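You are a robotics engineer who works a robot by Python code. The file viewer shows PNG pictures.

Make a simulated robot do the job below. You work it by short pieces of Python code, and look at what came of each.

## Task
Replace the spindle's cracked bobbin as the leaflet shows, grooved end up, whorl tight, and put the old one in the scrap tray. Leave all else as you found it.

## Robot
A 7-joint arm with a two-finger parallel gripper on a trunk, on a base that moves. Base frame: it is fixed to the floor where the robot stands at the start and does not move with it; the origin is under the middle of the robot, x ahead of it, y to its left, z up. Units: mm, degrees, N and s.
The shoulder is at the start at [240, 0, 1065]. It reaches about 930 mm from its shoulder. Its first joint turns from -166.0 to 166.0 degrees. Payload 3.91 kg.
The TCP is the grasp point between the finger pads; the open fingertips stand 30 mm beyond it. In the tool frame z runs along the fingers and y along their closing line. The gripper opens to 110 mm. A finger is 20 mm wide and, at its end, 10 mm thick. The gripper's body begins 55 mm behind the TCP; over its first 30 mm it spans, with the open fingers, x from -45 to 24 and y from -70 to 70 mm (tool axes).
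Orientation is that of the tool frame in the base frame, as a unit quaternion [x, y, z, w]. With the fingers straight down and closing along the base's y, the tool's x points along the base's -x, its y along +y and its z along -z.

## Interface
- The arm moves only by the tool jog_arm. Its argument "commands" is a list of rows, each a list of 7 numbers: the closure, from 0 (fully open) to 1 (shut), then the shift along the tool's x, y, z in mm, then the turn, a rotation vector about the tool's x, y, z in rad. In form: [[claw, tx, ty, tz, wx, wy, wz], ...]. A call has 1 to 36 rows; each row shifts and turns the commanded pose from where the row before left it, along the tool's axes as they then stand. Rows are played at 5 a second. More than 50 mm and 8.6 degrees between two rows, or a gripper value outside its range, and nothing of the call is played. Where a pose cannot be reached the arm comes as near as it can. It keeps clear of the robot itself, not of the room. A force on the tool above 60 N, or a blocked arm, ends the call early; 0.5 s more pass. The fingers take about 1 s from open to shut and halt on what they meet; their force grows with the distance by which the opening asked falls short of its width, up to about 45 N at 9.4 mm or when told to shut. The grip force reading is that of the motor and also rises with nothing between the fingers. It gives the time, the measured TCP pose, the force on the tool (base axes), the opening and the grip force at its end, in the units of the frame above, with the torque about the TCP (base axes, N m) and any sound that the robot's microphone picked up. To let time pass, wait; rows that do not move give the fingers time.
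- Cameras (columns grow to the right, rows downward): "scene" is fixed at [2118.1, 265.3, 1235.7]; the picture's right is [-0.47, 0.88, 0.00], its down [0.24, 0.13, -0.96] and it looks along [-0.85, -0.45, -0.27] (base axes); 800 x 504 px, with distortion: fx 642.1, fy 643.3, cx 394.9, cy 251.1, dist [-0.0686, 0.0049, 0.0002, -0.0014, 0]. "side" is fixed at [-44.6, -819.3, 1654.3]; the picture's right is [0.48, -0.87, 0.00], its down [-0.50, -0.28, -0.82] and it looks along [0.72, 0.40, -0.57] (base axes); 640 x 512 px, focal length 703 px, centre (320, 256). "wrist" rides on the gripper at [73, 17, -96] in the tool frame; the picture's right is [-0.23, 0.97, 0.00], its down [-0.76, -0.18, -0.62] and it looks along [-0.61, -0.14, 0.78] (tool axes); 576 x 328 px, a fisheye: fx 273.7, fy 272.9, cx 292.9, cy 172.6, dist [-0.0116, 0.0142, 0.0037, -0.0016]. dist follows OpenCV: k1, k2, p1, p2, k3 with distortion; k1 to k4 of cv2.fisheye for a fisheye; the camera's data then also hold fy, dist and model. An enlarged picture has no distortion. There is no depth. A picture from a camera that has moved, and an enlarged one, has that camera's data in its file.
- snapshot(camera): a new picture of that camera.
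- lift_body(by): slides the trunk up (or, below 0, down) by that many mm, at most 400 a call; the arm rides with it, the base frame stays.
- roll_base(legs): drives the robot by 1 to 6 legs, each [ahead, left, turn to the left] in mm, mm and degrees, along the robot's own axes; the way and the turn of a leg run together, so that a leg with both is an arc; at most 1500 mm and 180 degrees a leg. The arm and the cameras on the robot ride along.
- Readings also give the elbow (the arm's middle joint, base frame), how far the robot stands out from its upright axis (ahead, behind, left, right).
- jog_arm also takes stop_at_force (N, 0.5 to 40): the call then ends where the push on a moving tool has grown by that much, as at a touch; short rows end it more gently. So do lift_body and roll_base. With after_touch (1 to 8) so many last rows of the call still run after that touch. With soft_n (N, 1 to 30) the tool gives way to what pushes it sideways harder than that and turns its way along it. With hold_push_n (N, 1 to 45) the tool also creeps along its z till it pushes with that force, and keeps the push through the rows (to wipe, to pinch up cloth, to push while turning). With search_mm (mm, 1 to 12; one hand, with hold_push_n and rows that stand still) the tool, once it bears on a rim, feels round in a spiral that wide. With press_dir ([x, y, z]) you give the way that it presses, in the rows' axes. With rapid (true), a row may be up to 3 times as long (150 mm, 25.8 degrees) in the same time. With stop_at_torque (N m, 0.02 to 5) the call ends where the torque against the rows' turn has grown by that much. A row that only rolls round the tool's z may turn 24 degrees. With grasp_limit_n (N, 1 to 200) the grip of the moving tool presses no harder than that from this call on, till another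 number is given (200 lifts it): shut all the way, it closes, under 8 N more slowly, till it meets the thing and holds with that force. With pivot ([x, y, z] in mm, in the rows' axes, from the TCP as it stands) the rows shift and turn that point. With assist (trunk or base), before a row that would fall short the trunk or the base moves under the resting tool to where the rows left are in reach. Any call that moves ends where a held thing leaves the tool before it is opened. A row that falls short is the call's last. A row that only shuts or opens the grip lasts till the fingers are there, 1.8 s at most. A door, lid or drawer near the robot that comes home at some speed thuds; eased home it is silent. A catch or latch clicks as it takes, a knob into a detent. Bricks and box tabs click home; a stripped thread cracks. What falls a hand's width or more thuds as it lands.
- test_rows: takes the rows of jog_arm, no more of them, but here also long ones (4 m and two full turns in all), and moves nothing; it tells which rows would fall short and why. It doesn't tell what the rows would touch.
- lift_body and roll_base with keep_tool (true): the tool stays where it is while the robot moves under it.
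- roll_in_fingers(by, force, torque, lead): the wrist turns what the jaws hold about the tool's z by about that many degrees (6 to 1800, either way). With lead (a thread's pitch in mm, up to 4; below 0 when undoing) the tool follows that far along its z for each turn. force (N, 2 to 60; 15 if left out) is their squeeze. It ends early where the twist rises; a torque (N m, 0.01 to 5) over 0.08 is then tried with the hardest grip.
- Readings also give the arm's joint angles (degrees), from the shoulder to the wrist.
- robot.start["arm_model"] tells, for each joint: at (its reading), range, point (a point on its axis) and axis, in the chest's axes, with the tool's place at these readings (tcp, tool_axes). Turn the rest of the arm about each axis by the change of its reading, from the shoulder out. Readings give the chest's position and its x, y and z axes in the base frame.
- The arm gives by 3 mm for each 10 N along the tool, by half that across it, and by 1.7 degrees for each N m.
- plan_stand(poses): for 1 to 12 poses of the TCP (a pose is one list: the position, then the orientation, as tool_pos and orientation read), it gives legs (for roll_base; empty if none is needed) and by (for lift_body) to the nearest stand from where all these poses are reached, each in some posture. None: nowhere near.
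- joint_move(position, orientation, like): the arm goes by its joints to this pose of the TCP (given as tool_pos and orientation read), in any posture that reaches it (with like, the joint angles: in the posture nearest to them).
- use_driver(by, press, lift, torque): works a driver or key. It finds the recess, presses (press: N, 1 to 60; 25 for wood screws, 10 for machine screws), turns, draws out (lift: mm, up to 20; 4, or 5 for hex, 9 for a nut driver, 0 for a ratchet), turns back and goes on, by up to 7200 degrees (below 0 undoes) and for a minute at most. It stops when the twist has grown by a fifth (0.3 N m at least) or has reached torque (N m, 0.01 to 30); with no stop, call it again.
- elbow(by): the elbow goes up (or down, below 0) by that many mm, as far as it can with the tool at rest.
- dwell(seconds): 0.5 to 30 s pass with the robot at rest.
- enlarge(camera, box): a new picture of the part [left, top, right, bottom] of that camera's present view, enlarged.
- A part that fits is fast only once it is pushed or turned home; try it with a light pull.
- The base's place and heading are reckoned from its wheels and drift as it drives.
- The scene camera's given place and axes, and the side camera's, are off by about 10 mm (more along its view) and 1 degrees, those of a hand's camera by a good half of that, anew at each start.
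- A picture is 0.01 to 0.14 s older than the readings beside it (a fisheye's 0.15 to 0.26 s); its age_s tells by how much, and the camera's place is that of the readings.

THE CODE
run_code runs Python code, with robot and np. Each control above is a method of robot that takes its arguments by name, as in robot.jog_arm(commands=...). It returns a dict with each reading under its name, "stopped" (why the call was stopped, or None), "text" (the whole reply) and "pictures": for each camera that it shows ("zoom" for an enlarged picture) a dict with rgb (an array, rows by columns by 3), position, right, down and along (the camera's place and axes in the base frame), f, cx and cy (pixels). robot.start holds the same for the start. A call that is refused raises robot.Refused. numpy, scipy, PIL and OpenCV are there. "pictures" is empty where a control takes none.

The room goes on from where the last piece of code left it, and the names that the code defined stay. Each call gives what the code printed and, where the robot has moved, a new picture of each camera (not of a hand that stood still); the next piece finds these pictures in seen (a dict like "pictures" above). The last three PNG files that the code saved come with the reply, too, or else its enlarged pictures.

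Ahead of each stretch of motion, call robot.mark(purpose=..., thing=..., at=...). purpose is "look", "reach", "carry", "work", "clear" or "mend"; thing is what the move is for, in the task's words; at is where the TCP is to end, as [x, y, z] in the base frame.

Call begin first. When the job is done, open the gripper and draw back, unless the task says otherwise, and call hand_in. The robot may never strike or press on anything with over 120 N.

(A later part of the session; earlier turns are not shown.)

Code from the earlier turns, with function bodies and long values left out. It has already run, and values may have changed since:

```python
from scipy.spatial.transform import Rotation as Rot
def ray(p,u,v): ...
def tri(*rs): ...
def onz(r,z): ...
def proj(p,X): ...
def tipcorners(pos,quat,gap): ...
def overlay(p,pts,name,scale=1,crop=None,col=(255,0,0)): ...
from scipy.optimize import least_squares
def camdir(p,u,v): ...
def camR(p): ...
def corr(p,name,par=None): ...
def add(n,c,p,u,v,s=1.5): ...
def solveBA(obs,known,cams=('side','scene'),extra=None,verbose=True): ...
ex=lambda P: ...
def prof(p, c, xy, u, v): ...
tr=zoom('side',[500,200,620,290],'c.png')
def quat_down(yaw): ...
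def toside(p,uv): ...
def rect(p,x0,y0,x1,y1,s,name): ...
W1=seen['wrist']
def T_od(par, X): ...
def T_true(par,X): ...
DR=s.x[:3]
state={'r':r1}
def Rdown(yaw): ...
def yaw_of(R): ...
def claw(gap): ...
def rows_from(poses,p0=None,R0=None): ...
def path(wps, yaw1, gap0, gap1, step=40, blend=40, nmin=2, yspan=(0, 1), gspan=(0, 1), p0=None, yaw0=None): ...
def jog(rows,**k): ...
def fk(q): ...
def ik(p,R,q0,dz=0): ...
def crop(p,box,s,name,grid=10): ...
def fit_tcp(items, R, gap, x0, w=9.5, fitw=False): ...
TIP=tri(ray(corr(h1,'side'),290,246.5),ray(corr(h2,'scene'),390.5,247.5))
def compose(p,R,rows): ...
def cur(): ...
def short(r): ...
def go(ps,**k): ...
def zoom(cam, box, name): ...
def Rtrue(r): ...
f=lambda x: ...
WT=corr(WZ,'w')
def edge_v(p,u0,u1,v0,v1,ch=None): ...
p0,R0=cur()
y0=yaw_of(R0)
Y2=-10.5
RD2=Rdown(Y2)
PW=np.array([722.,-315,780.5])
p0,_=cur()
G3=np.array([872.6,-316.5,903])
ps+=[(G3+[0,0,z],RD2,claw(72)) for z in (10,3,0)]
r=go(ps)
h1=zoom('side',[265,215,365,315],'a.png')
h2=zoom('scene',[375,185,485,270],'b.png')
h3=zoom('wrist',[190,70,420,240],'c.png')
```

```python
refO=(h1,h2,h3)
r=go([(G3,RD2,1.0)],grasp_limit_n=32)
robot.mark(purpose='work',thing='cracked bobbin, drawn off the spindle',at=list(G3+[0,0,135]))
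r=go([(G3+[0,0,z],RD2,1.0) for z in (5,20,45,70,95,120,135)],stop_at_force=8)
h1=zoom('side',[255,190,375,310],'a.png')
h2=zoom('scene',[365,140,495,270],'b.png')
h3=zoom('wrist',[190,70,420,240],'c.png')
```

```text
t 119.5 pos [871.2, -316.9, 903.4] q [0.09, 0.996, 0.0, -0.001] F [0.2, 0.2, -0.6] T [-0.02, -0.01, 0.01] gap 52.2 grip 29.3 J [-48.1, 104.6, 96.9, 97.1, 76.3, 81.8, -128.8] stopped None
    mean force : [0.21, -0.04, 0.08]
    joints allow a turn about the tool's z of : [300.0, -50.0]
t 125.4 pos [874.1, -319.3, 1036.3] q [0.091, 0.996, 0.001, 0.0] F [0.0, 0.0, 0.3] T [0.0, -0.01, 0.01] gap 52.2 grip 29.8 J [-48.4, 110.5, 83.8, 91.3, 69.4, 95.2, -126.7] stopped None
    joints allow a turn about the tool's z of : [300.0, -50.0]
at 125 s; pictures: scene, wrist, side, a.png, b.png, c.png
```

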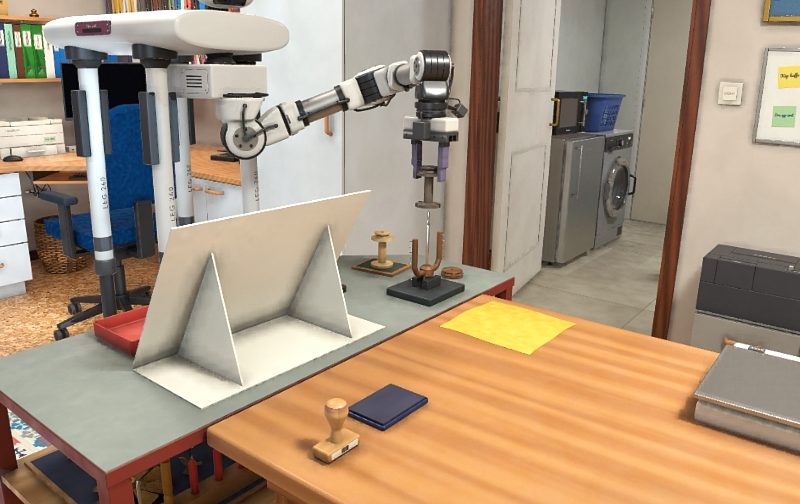

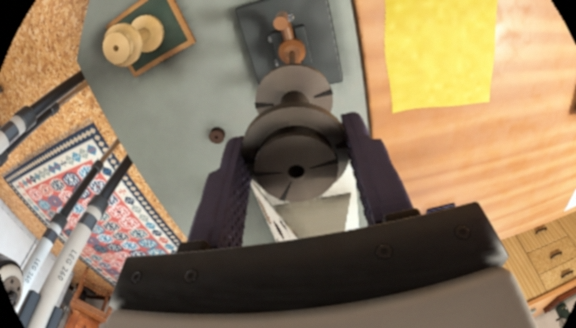

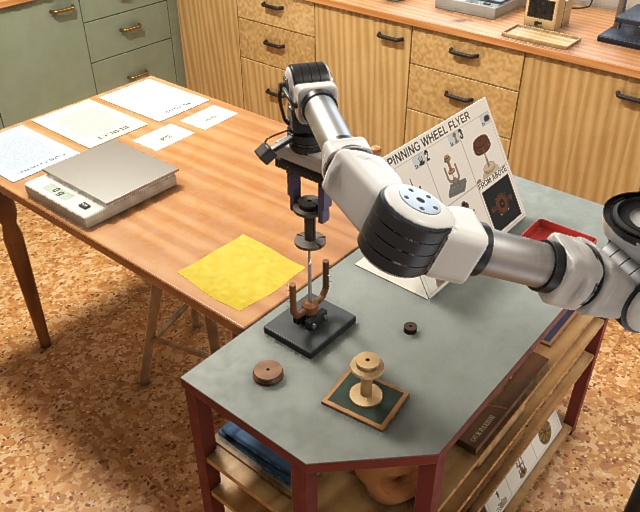

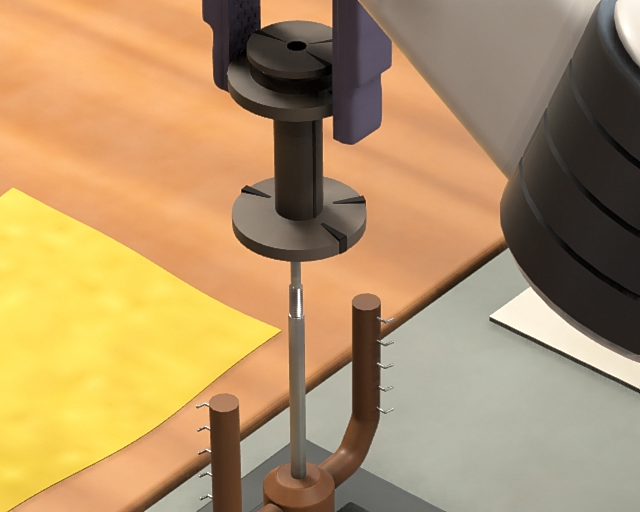

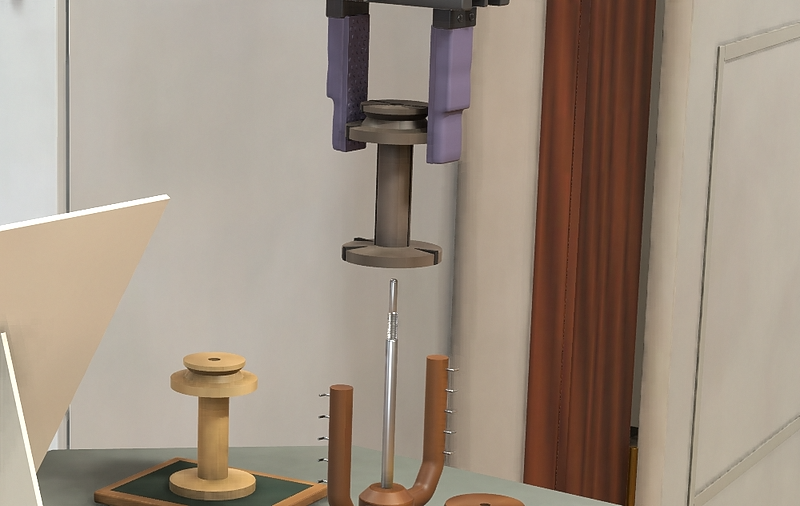

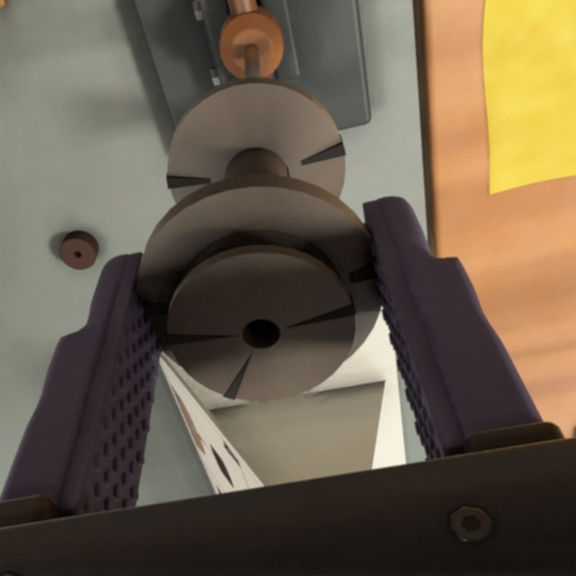

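```python
refO2=(h1,h2,h3,state['cmd'])
W1c=corr(W1,'wrist'); W1t=dict(W1c); W1t['position']=T_true(DR,W1c['position'])
for k in ('right','down','along'): W1t[k]=Rot.from_euler('z',-DR[2],degrees=True).apply(W1c[k])
cs=[]
for (u,v),(a,b) in zip([(216,117),(517,226),(383,371),(71,247)],[(368,270),(318,108),(510,66),(535,248)]):
    X=tri(ray(corr(tr,'side'),u,v),ray(W1t,a/2,b/2)); print(X); cs.append(X[0])
TR=T_od(DR,np.mean(cs,0)); print(TR)
PT=np.array([TR[0],TR[1],842.])
ps=path([[930,-490,1035],[1150,-620,1000],[PT[0],PT[1],960],[PT[0],PT[1],865]],-75,0,0,blend=[90,100,60],step=35,yspan=(0,0.55))
ps+=[(np.array([PT[0],PT[1],z]),Rdown(-75),1.0) for z in (857,852)]
print(len(ps),robot.test_rows(commands=rows_from(ps))['text'])
```

```text
(array([1404.54, -598.28,  783.49]), [0.1, 0.1])
(array([1381.69, -727.56,  782.71]), [1.4, 1.4])
(array([1250.43, -704.3 ,  783.29]), [0.5, 0.5])
(array([1276.86, -573.58,  782.05]), [1.6, 1.6])
[1351.07 -665.74  782.88]
24 every row is in reach
at 125 s; pictures: scene, wrist, side
```

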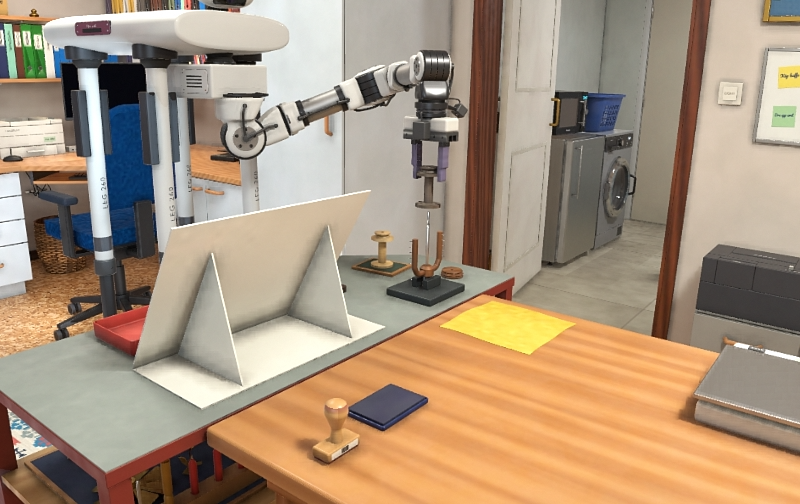

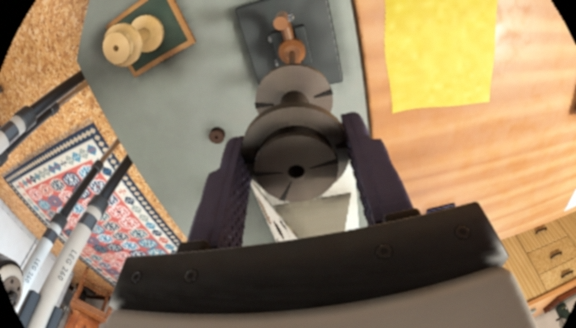

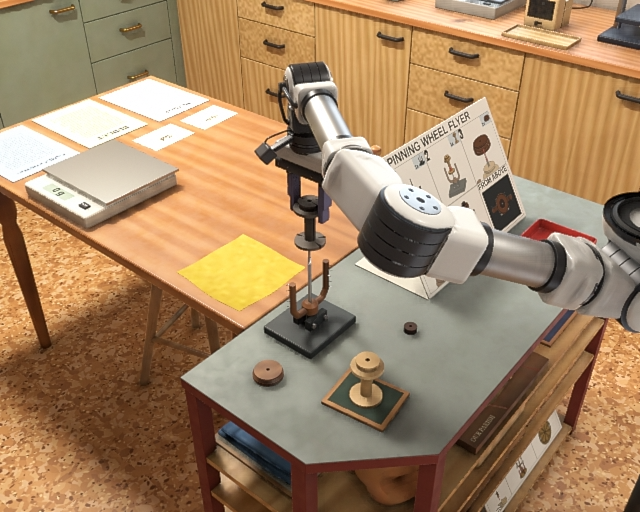

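```python
robot.mark(purpose='carry',thing='cracked bobbin, to the scrap tray',at=list(PT))
r=go(ps)
if not r['stopped']:
    r=go([(np.array([PT[0],PT[1],z]),Rdown(-75),1.0) for z in (849,846.5,844.5,842.5,840.5,838.5,836.5,834.5)],stop_at_force=3)
h3=zoom('wrist',[150,20,450,240],'c.png')
```

```text
t 130.6 pos [1350.1, -666.3, 852.2] q [0.609, 0.793, 0.002, 0.0] F [-0.3, -0.1, -1.0] T [-0.01, -0.01, 0.0] gap 52.2 grip 29.4 J [20.4, 97.9, 98.4, 97.3, 83.3, 80.7, -133.6] stopped None
    joints allow a turn about the tool's z of : [300.0, -40.0]
t 132.2 pos [1351.8, -667.4, 840.9] q [0.609, 0.793, 0.002, 0.0] F [-0.4, 0.9, 0.2] T [0.03, -0.02, 0.02] gap 52.2 grip 30.0 J [20.7, 97.2, 99.2, 97.1, 84.1, 80.0, -133.8] stopped stopped in row 6: the force on the tool changed by as much as was asked; the commanded pose now lies on the row's line, as far along as the tool got
    joints allow a turn about the tool's z of : [300.0, -40.0]
    stopped in row 6 : the force on the tool changed by as much as was asked; the commanded pose now lies on the row's line, as far along as the tool got
at 132 s; pictures: scene, wrist, side, c.png
```

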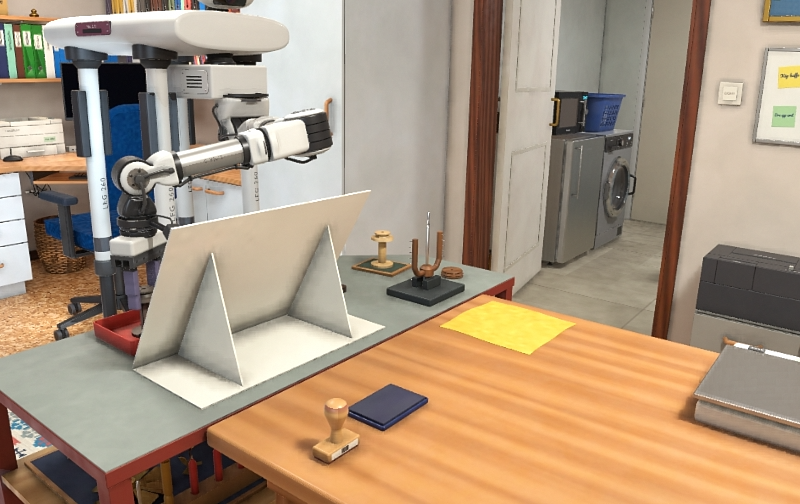

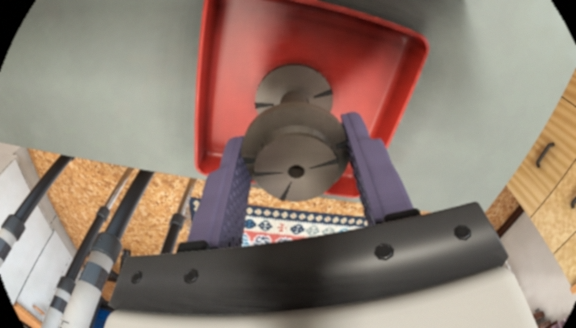

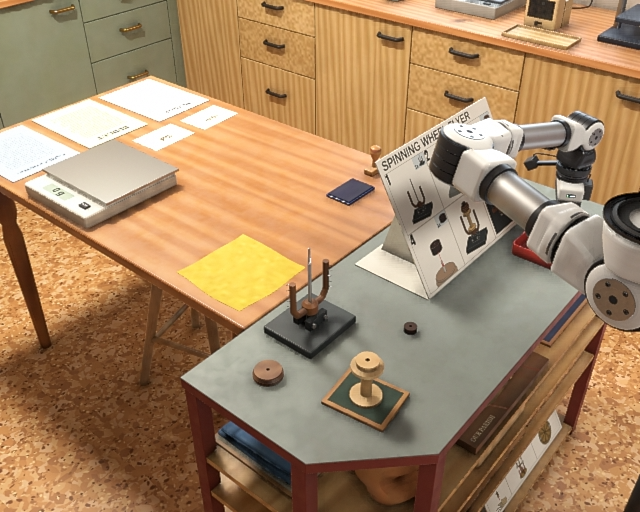

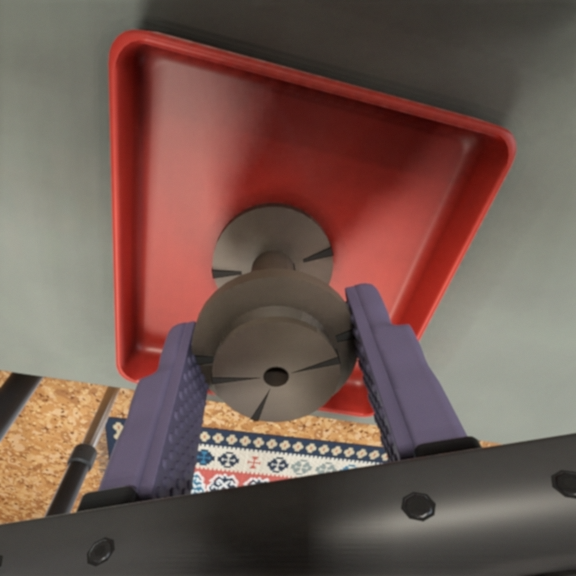

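```python
RT=Rdown(-75)
state['cmd']=(np.array([PT[0],PT[1],841.0]),RT)
p0,_=cur()
G4=np.array([758.0,-493.3,846])
ps=path([[p0[0],p0[1],940],[1000,-535,945],[G4[0],G4[1],940],[G4[0],G4[1],868]],Y2,74,74,blend=[50,120,45],step=40,yspan=(0.35,0.88))
ps+=[(G4+[0,0,z],RD2,claw(74)) for z in (10,3,0)]
t=robot.test_rows(commands=rows_from(ps))['text']; print(len(ps),t)
assert 'every row' in t
robot.mark(purpose='clear',thing='cracked bobbin',at=[PT[0],PT[1],900])
r=go([(p0,RT,claw(74))])
robot.mark(purpose='reach',thing='new bobbin',at=list(G4))
r=go(ps); r7=r
h1=zoom('side',[316,320,416,420],'a.png')
h2=zoom('scene',[330,195,440,280],'b.png')
h3=zoom('wrist',[190,70,420,240],'c.png')
print(proj(WT,[0,0,2]))
```

```text
23 every row is in reach
t 133.1 pos [1351.8, -667.4, 840.9] q [0.609, 0.793, 0.002, 0.0] F [0.6, -0.2, -0.2] T [0.0, 0.01, 0.03] gap 74.4 grip 0.1 J [20.7, 97.2, 99.2, 97.1, 84.1, 80.0, -133.8] stopped None
    mean force : [0.31, -0.27, -0.4]
    joints allow a turn about the tool's z of : [300.0, -40.0]
t 137.9 pos [758.6, -494.6, 846.7] q [0.089, 0.996, -0.002, 0.0] F [-0.1, -0.6, 0.7] T [-0.04, -0.03, 0.01] gap 74.4 grip 0.0 J [-82.3, 94.3, 94.3, 131.1, 89.4, 84.2, -130.4] stopped None
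    joints allow a turn about the tool's z of : [300.0, -40.0]
[[259.92 329.94]]
at 138 s; pictures: scene, wrist, side, a.png, b.png, c.png
```

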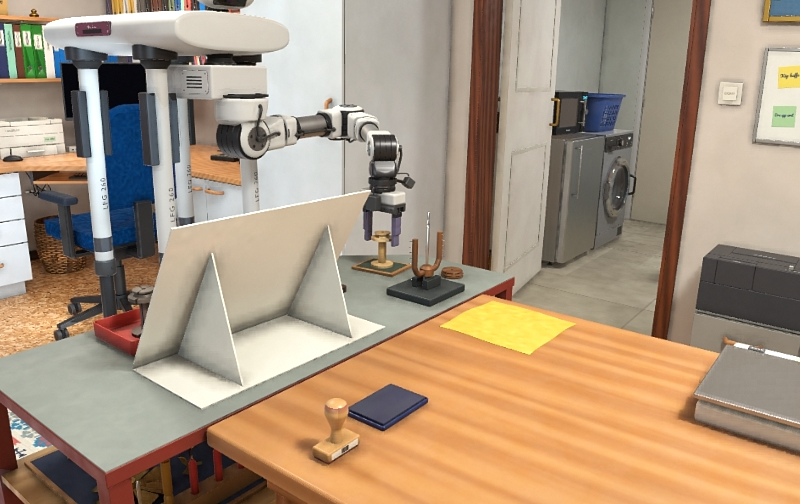

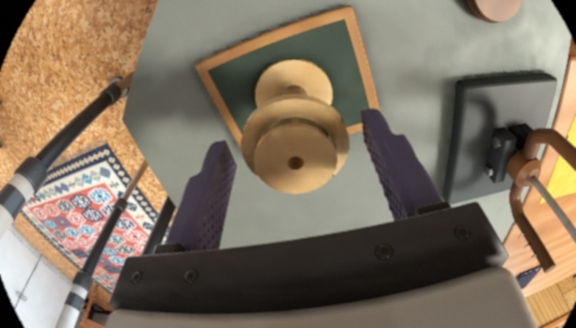

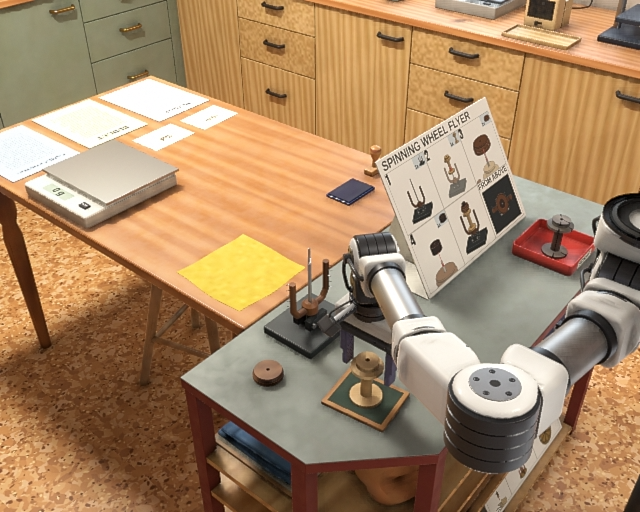

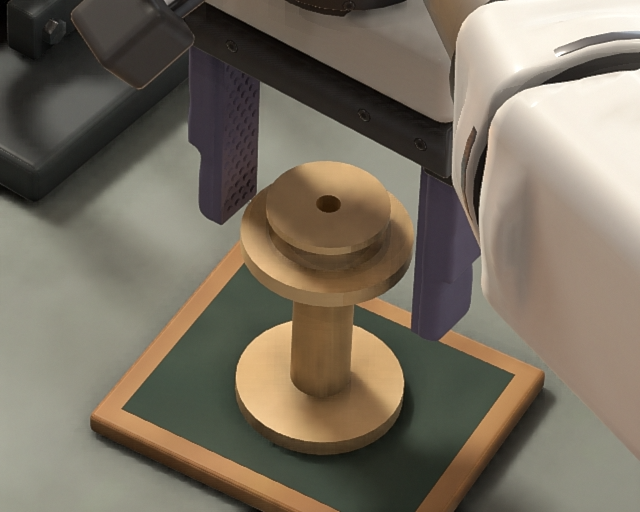

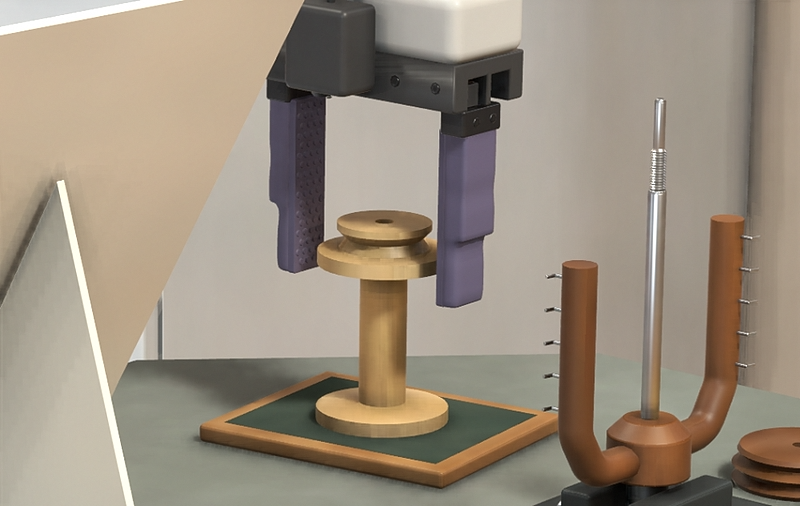

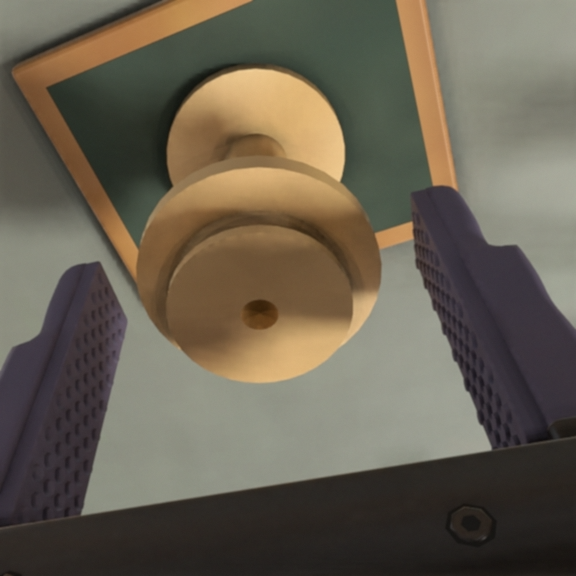

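```python
crop(h1,(190,150,480,360),4,'a.png'); crop(h2,(265,195,495,320),5,'b.png')
h3=zoom('wrist',[190,70,420,240],'c.png')
```

```text
at 138 s; pictures: a.png, b.png, c.png
```

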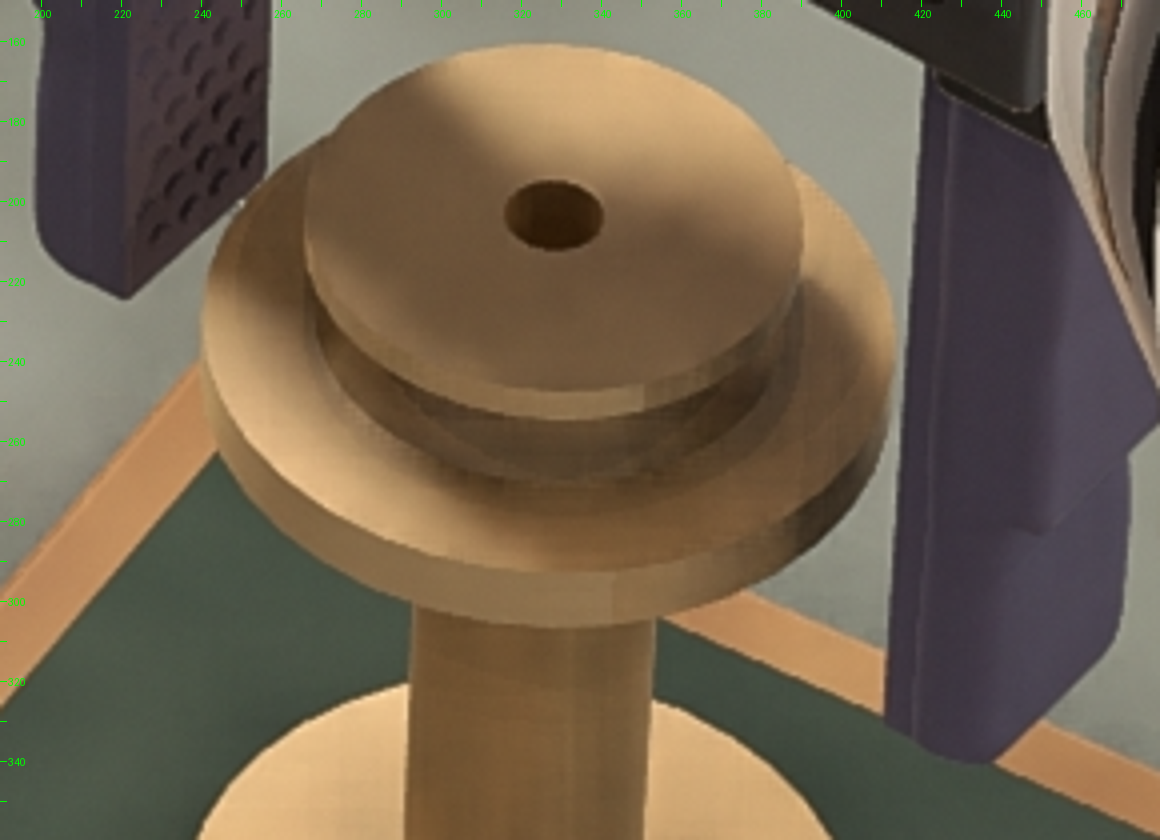

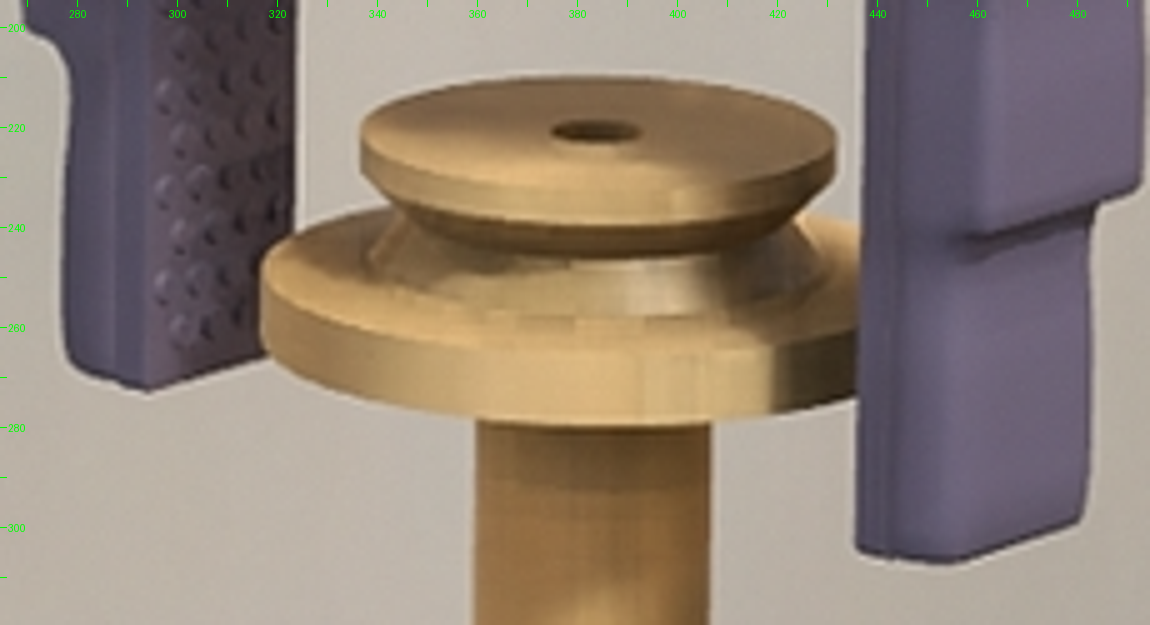

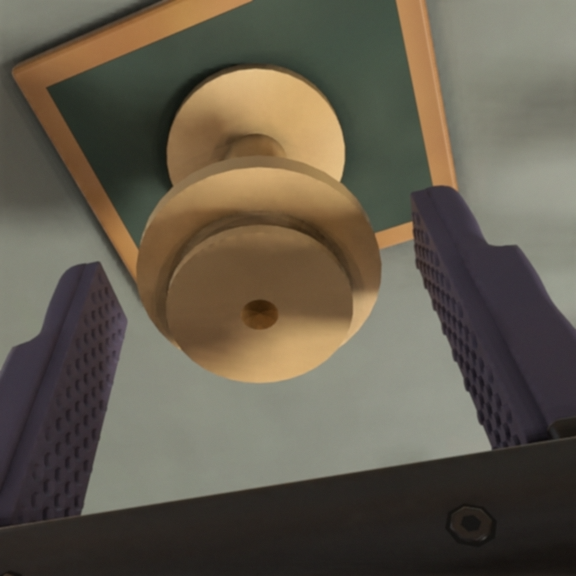

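```python
it=[('side',h1,1,1,220.7,224.7),('side',h1,1,-1,256.3,193.5),('side',h1,-1,1,410.7,330),('scene',h2,-1,-1,294.2,273),('scene',h2,1,-1,435.7,305)]
t7=fit_tcp(it,Rtrue(r7),74.4,np.array([735,-479,846.]),fitw=True)
NBT=tri(ray(corr(h1,'side'),327.8,203.3),ray(corr(h2,'scene'),383.8,220.7)); print(NBT)
d=Rtrue(r7).inv().apply(NBT[0]-t7); print('in tool',d,'world',NBT[0]-t7, proj(WT,d), 'wrist says',onz(ray(WT,260,314.5),d[2]))
print('cmd-true',G4-t7)
```

```text
fit [ 737.01 -480.09  847.32    9.64   76.17] [ 0.5 -0.6  0.7 -0.8  0.1  1.2  1.1  0.3  0.7 -0.1]
(array([ 734.43, -479.28,  844.33]), [0.5, 0.5])
in tool [2.68 0.33 2.99] world [-2.57  0.81 -2.99] [[258.44 316.89]] wrist says [3.2  0.79 2.99]
cmd-true [ 20.99 -13.21  -1.32]
at 138 s; pictures: none, as the robot has not moved
```

```python
G4=G4+[-2.75,1.0,-1.0]
robot.mark(purpose='reach',thing='new bobbin',at=list(G4))
r=go([(G4,RD2,claw(68)),(G4,RD2,claw(64)),(G4,RD2,1.0)],grasp_limit_n=36)
hg=zoom('wrist',[190,70,420,240],'c.png')
assert 50<r['finger_gap']<58 and not r['stopped']
H4=np.array([872.4,-316.6,1033.])
robot.mark(purpose='carry',thing='new bobbin, onto the spindle',at=[872.4,-316.6,903])
ps=[(G4+[0,0,z],RD2,1.0) for z in (4,14)]
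ps+=path([[G4[0],G4[1],960],[810,-410,1048],[H4[0],H4[1],1048],[H4[0],H4[1],1037]],Y2,0,0,blend=[70,50,12],step=30,p0=ps[-1][0],yaw0=Y2)
ps+=[(H4+[0,0,1],RD2,1.0),(H4,RD2,1.0),(H4,RD2,1.0)]
r=go(ps); r8=r
h1=zoom('side',[260,185,360,290],'a.png')
h2=zoom('scene',[372,155,488,240],'b.png')
h3=zoom('wrist',[190,70,420,240],'c.png')
```

```text
t 139.2 pos [755.4, -494.4, 846.3] q [0.089, 0.996, -0.002, 0.0] F [0.0, -0.5, 0.4] T [-0.03, -0.02, 0.01] gap 53.6 grip 34.2 J [-82.6, 94.3, 94.4, 130.7, 89.4, 84.1, -129.7] stopped None
    mean force : [0.0, -0.04, 0.1]
    joints allow a turn about the tool's z of : [300.0, -40.0]
t 142.9 pos [870.5, -317.4, 1033.9] q [0.089, 0.996, -0.002, 0.0] F [0.5, 0.8, -0.7] T [0.01, -0.02, 0.0] gap 53.6 grip 34.3 J [-48.0, 109.0, 82.8, 90.7, 70.6, 96.8, -126.9] stopped None
    joints allow a turn about the tool's z of : [300.0, -50.0]
at 143 s; pictures: scene, wrist, side, a.png, b.png, c.png
```

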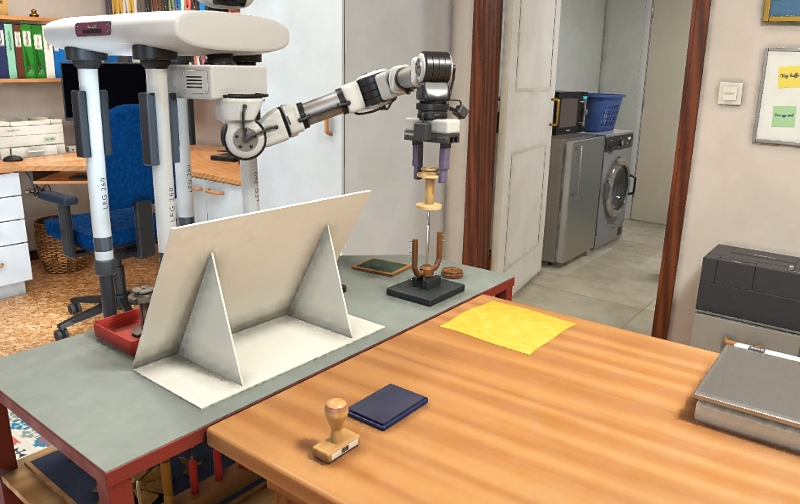

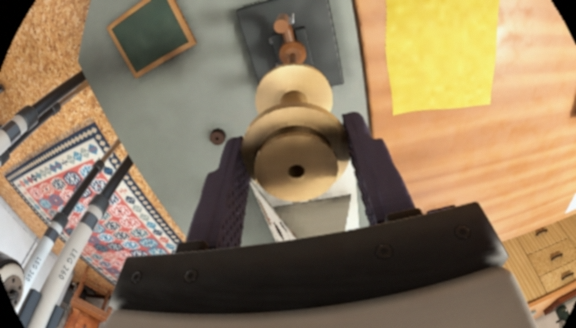

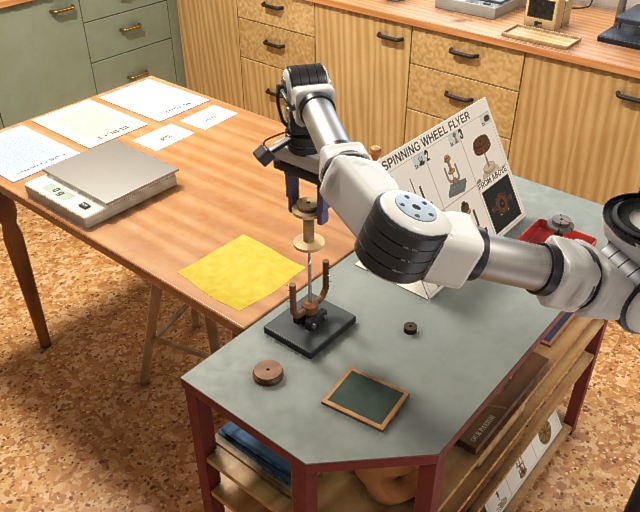

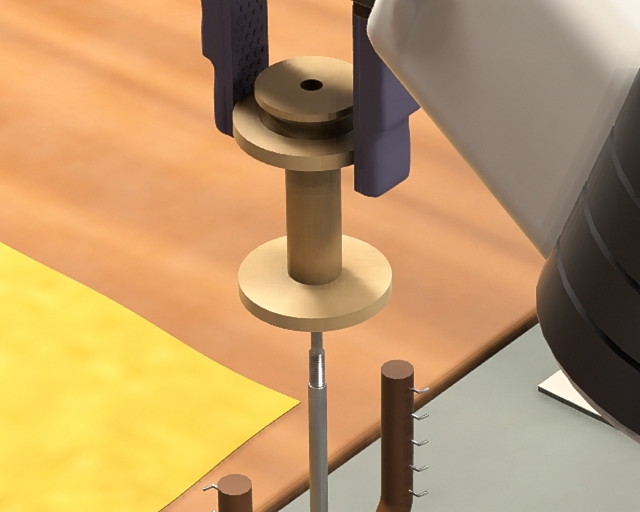

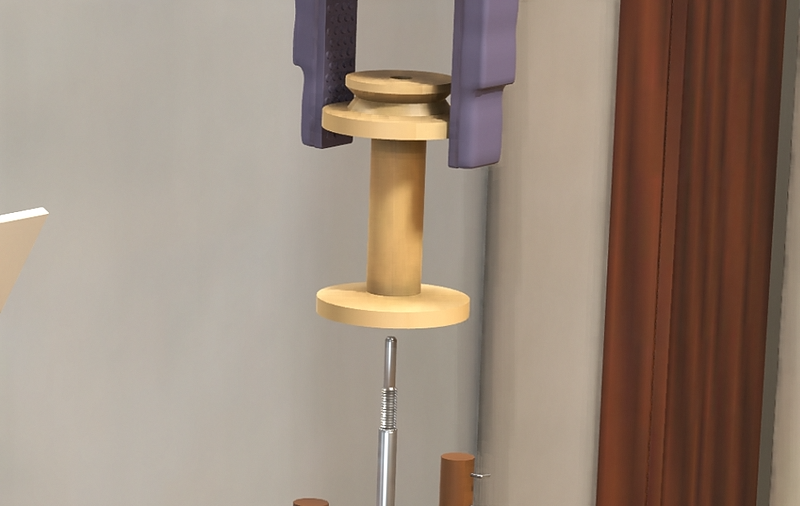

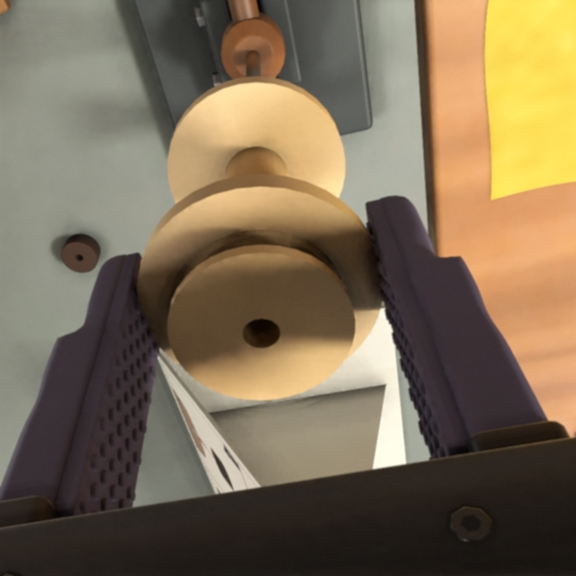

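```python
from scipy.ndimage import map_coordinates
def circ(c,r,n=72): 
    a=np.linspace(0,2*np.pi,n,endpoint=False); return np.array(c)+np.c_[r*np.cos(a),r*np.sin(a),0*a]
def edgefit(views,x0,iters=4,rng=6):
    # views: (cam,pic,dz,radius,(a0,a1) azimuth range rel. to direction toward camera)
    x=np.array(x0,float)
    for it in range(iters):
        E=[]
        for c,p,dz,rad,(a0,a1) in views:
            q=corr(p,c); o=q['position']; az=np.arctan2(o[1]-x[1],o[0]-x[0]); img=p['rgb'].astype(float)
            for a in az+np.radians(np.linspace(a0,a1,16)):
                e=np.array([np.cos(a),np.sin(a),0]); t=np.array([-e[1],e[0],0]); L=rad*e+[0,0,dz]
                u=proj(q,x+L)[0]; tt=proj(q,x+L+t*.1)[0]-u; n=np.array([tt[1],-tt[0]])/np.linalg.norm(tt)
                s=np.arange(-rng,rng+.01,.25); pts=u+s[:,None]*n
                val=np.stack([map_coordinates(img[...,k],[pts[:,1],pts[:,0]],order=1) for k in range(3)],1)
                g=np.linalg.norm(val[4:]-val[:-4],axis=1); i=g.argmax(); w=np.clip(g-.6*g[i],0,None)*(np.abs(np.arange(len(g))-i)<6)
                E.append((q,L,u+n*(w@s[2:-2]/w.sum()),n))
        s_=least_squares(lambda y:[(proj(q,y+L)[0]-m)@n for q,L,m,n in E],x,loss='soft_l1',f_scale=.4); x=s_.x; rng=max(2.5,rng*.6)
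    print('edgefit',x,'rms',np.sqrt(np.mean(s_.fun**2)).round(2)); return x
b0=tri(ray(corr(h1,'side'),315,291),ray(corr(h2,'scene'),393,314))[0]; print(b0)
V=[('side',h1,0,28,(-85,85)),('scene',h2,0,28,(-80,80)),('side',h1,7,28,(95,145)),('side',h1,7,28,(-145,-95)),('scene',h2,7,28,(100,145)),('scene',h2,7,28,(-145,-100))]
bb=edgefit(V,b0)
bt=tri(ray(corr(h1,'side'),311.5,85),ray(corr(h2,'scene'),401,77)); print('top',bt)
print('tip',TIP[0],'bottom-tip',bb-TIP[0], 'tip now',proj(corr(h2,'scene'),TIP[0]))
overlay(corr(h1,'side'),np.r_[circ(bb,28),circ(bb+[0,0,7],28),[TIP[0]+[0,0,-z] for z in range(0,70,5)]],'a.png',4,(220,220,410,420))
overlay(corr(h2,'scene'),np.r_[circ(bb,28),circ(bb+[0,0,7],28),[TIP[0]+[0,0,-z] for z in range(0,70,5)]],'b.png',4,(300,260,490,460))
```

```text
[ 849.98 -303.38  945.07]
edgefit [ 850.63 -303.21  945.02] rms 1.1
top (array([ 849.85, -303.05, 1031.85]), [0.1, 0.1])
tip [ 851.08 -303.36  936.9 ] bottom-tip [-0.45  0.15  8.13] tip now [[390.76 336.5 ]]
at 143 s; pictures: a.png, b.png
```

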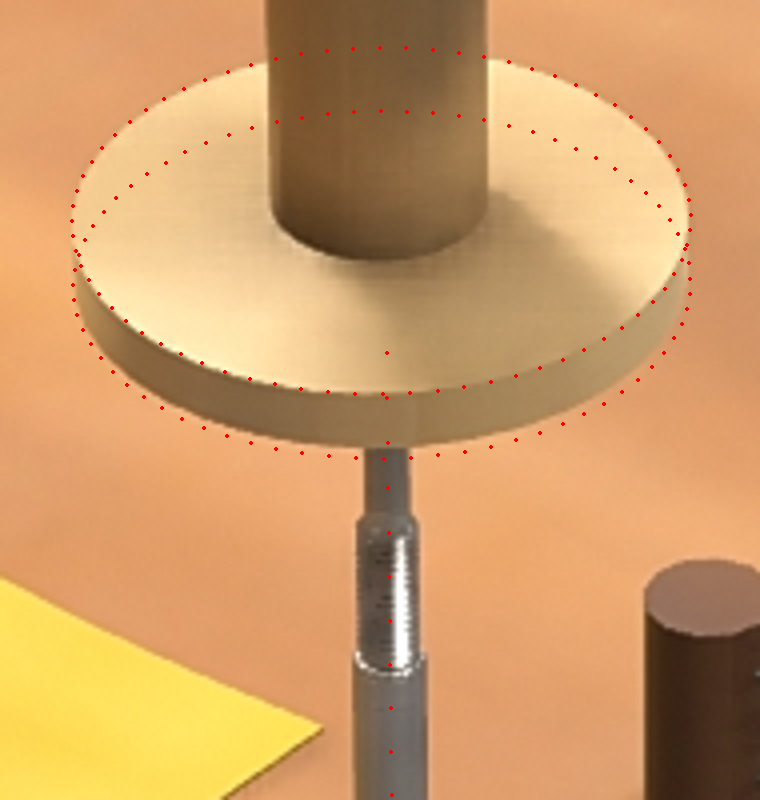

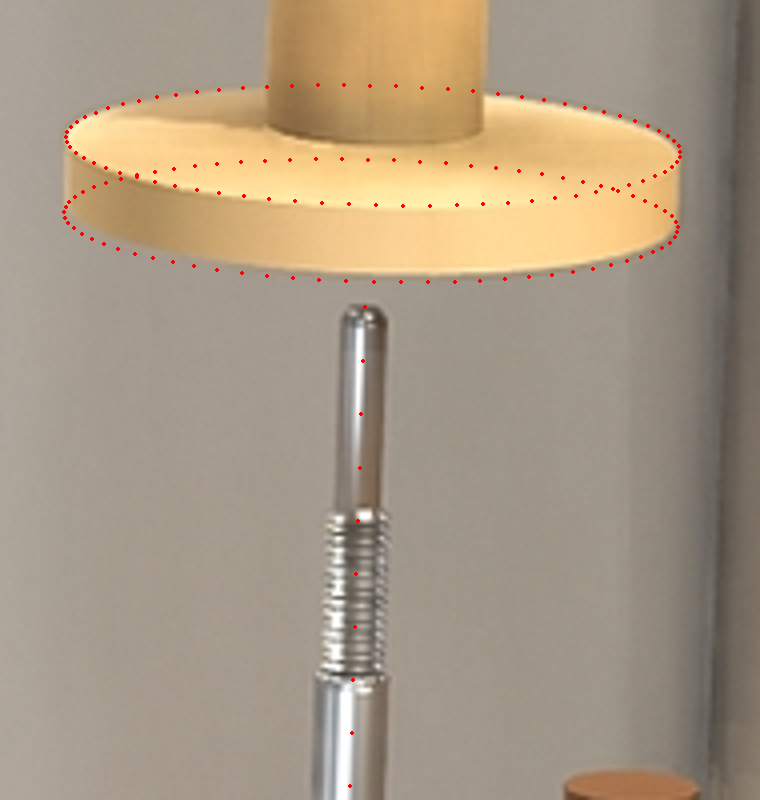

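```python
def flangeV(a,b): return [('side',a,0,28,(-85,85)),('scene',b,0,28,(-80,80)),('side',a,6,28,(95,145)),('side',a,6,28,(-145,-95)),('scene',b,6,28,(100,145)),('scene',b,6,28,(-145,-100))]
bb=edgefit(flangeV(h1,h2),bb+[0,0,1],rng=4); print(bb-TIP[0])
```

```text
edgefit [ 850.73 -303.12  945.88] rms 0.42
[-0.35  0.24  8.98]
at 143 s; pictures: none, as the robot has not moved
```

```python
H4=H4+[0.35,-0.25,0]
robot.mark(purpose='carry',thing='new bobbin, onto the spindle',at=[H4[0],H4[1],902])
zs=[1029,1025,1021,1014,1006,1000,994,989,984,965,945,925,910,905,903,901,899.5,898]
r=go([(np.array([H4[0],H4[1],z]),RD2,1.0) for z in zs],stop_at_force=5)
h1=zoom('side',[255,225,365,345],'a.png')
h2=zoom('scene',[372,195,488,290],'b.png')
h3=zoom('wrist',[190,70,420,240],'c.png')
```

```text
t 148.6 pos [872.5, -317.2, 916.9] q [0.089, 0.996, -0.002, -0.001] F [-0.8, 3.6, -1.1] T [0.03, 0.0, 0.03] gap 53.6 grip 33.8 J [-48.7, 101.4, 91.8, 97.0, 78.9, 87.0, -129.7] stopped stopped in row 14: the force on the tool changed by as much as was asked; the commanded pose now lies on the row's line, as far along as the tool got
    joints allow a turn about the tool's z of : [300.0, -50.0]
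    stopped in row 14 : the force on the tool changed by as much as was asked; the commanded pose now lies on the row's line, as far along as the tool got
at 149 s; pictures: scene, wrist, side, a.png, b.png, c.png
```

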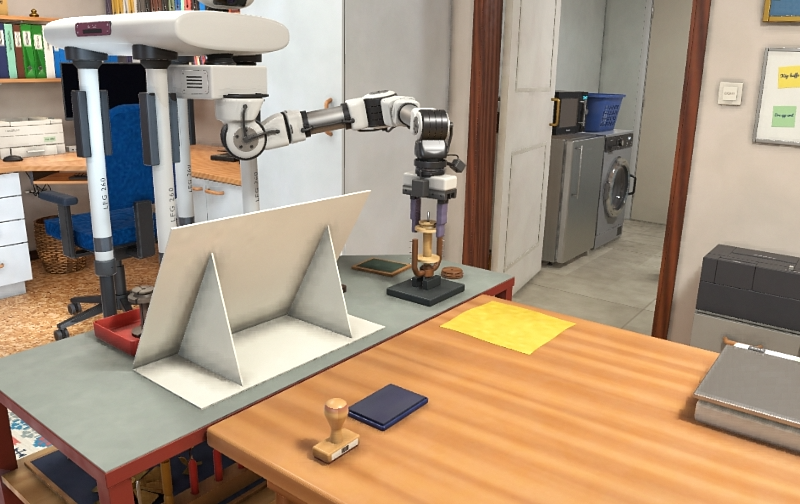

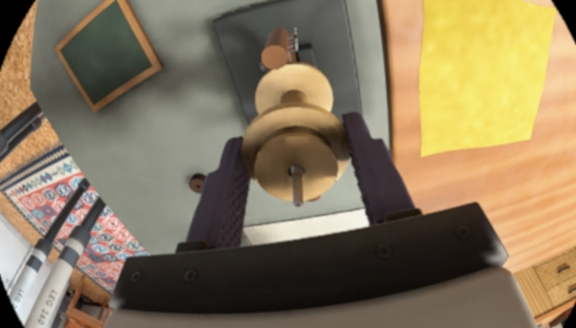

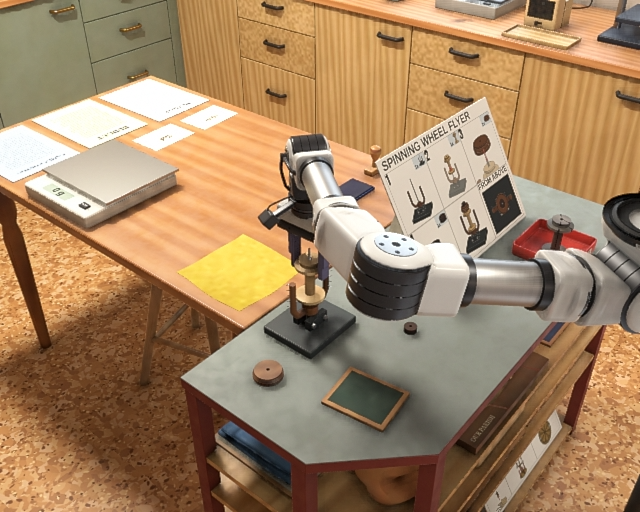

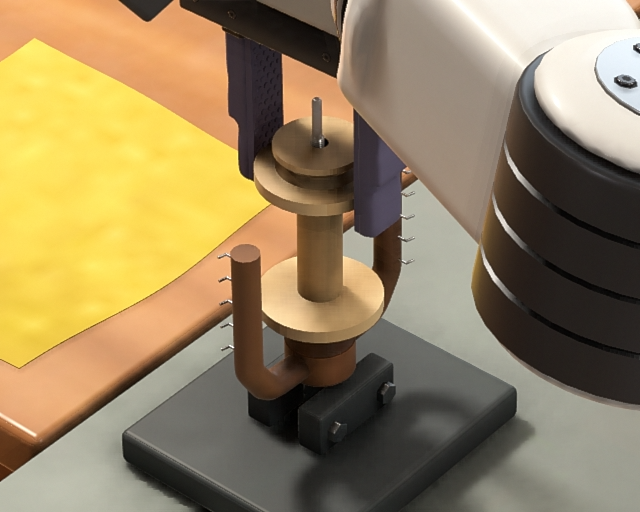

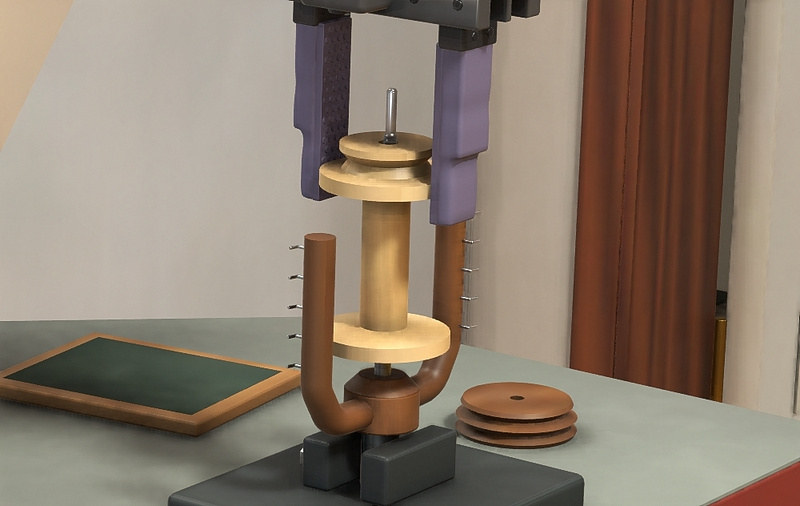

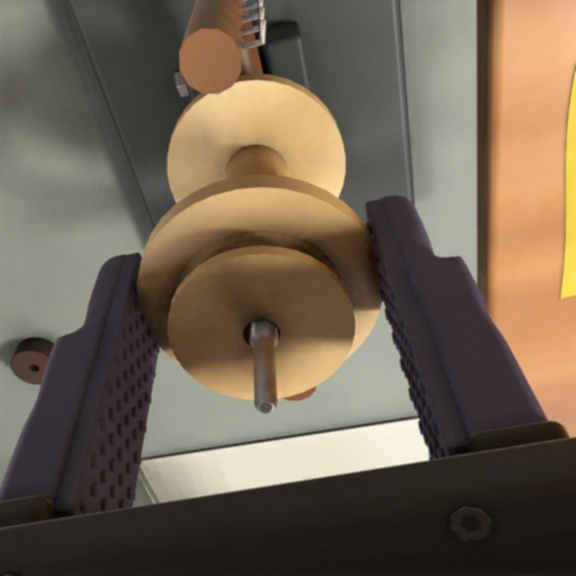

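```python
state['cmd']=(np.array([H4[0],H4[1],916.0]),RD2)
H4=H4+[-0.1,0.9,0]
r=go([(np.array([H4[0],H4[1],z]),RD2,1.0) for z in (914,909,905,903,901.5,900,898.5,897)],stop_at_force=6)
h1=zoom('side',[255,225,365,345],'a.png')
h2=zoom('scene',[372,195,488,290],'b.png')
h3=zoom('wrist',[190,70,420,240],'c.png')
```

```text
t 150.5 pos [871.4, -317.9, 903.9] q [0.089, 0.996, -0.003, -0.001] F [0.1, -0.7, 0.7] T [0.0, -0.05, -0.04] gap 53.6 grip 33.7 J [-48.6, 100.5, 92.9, 97.1, 79.8, 86.1, -129.6] stopped stopped in row 7: the force on the tool changed by as much as was asked; the commanded pose now lies on the row's line, as far along as the tool got
    joints allow a turn about the tool's z of : [300.0, -50.0]
    stopped in row 7 : the force on the tool changed by as much as was asked; the commanded pose now lies on the row's line, as far along as the tool got
at 151 s; pictures: scene, wrist, side, a.png, b.png, c.png
```

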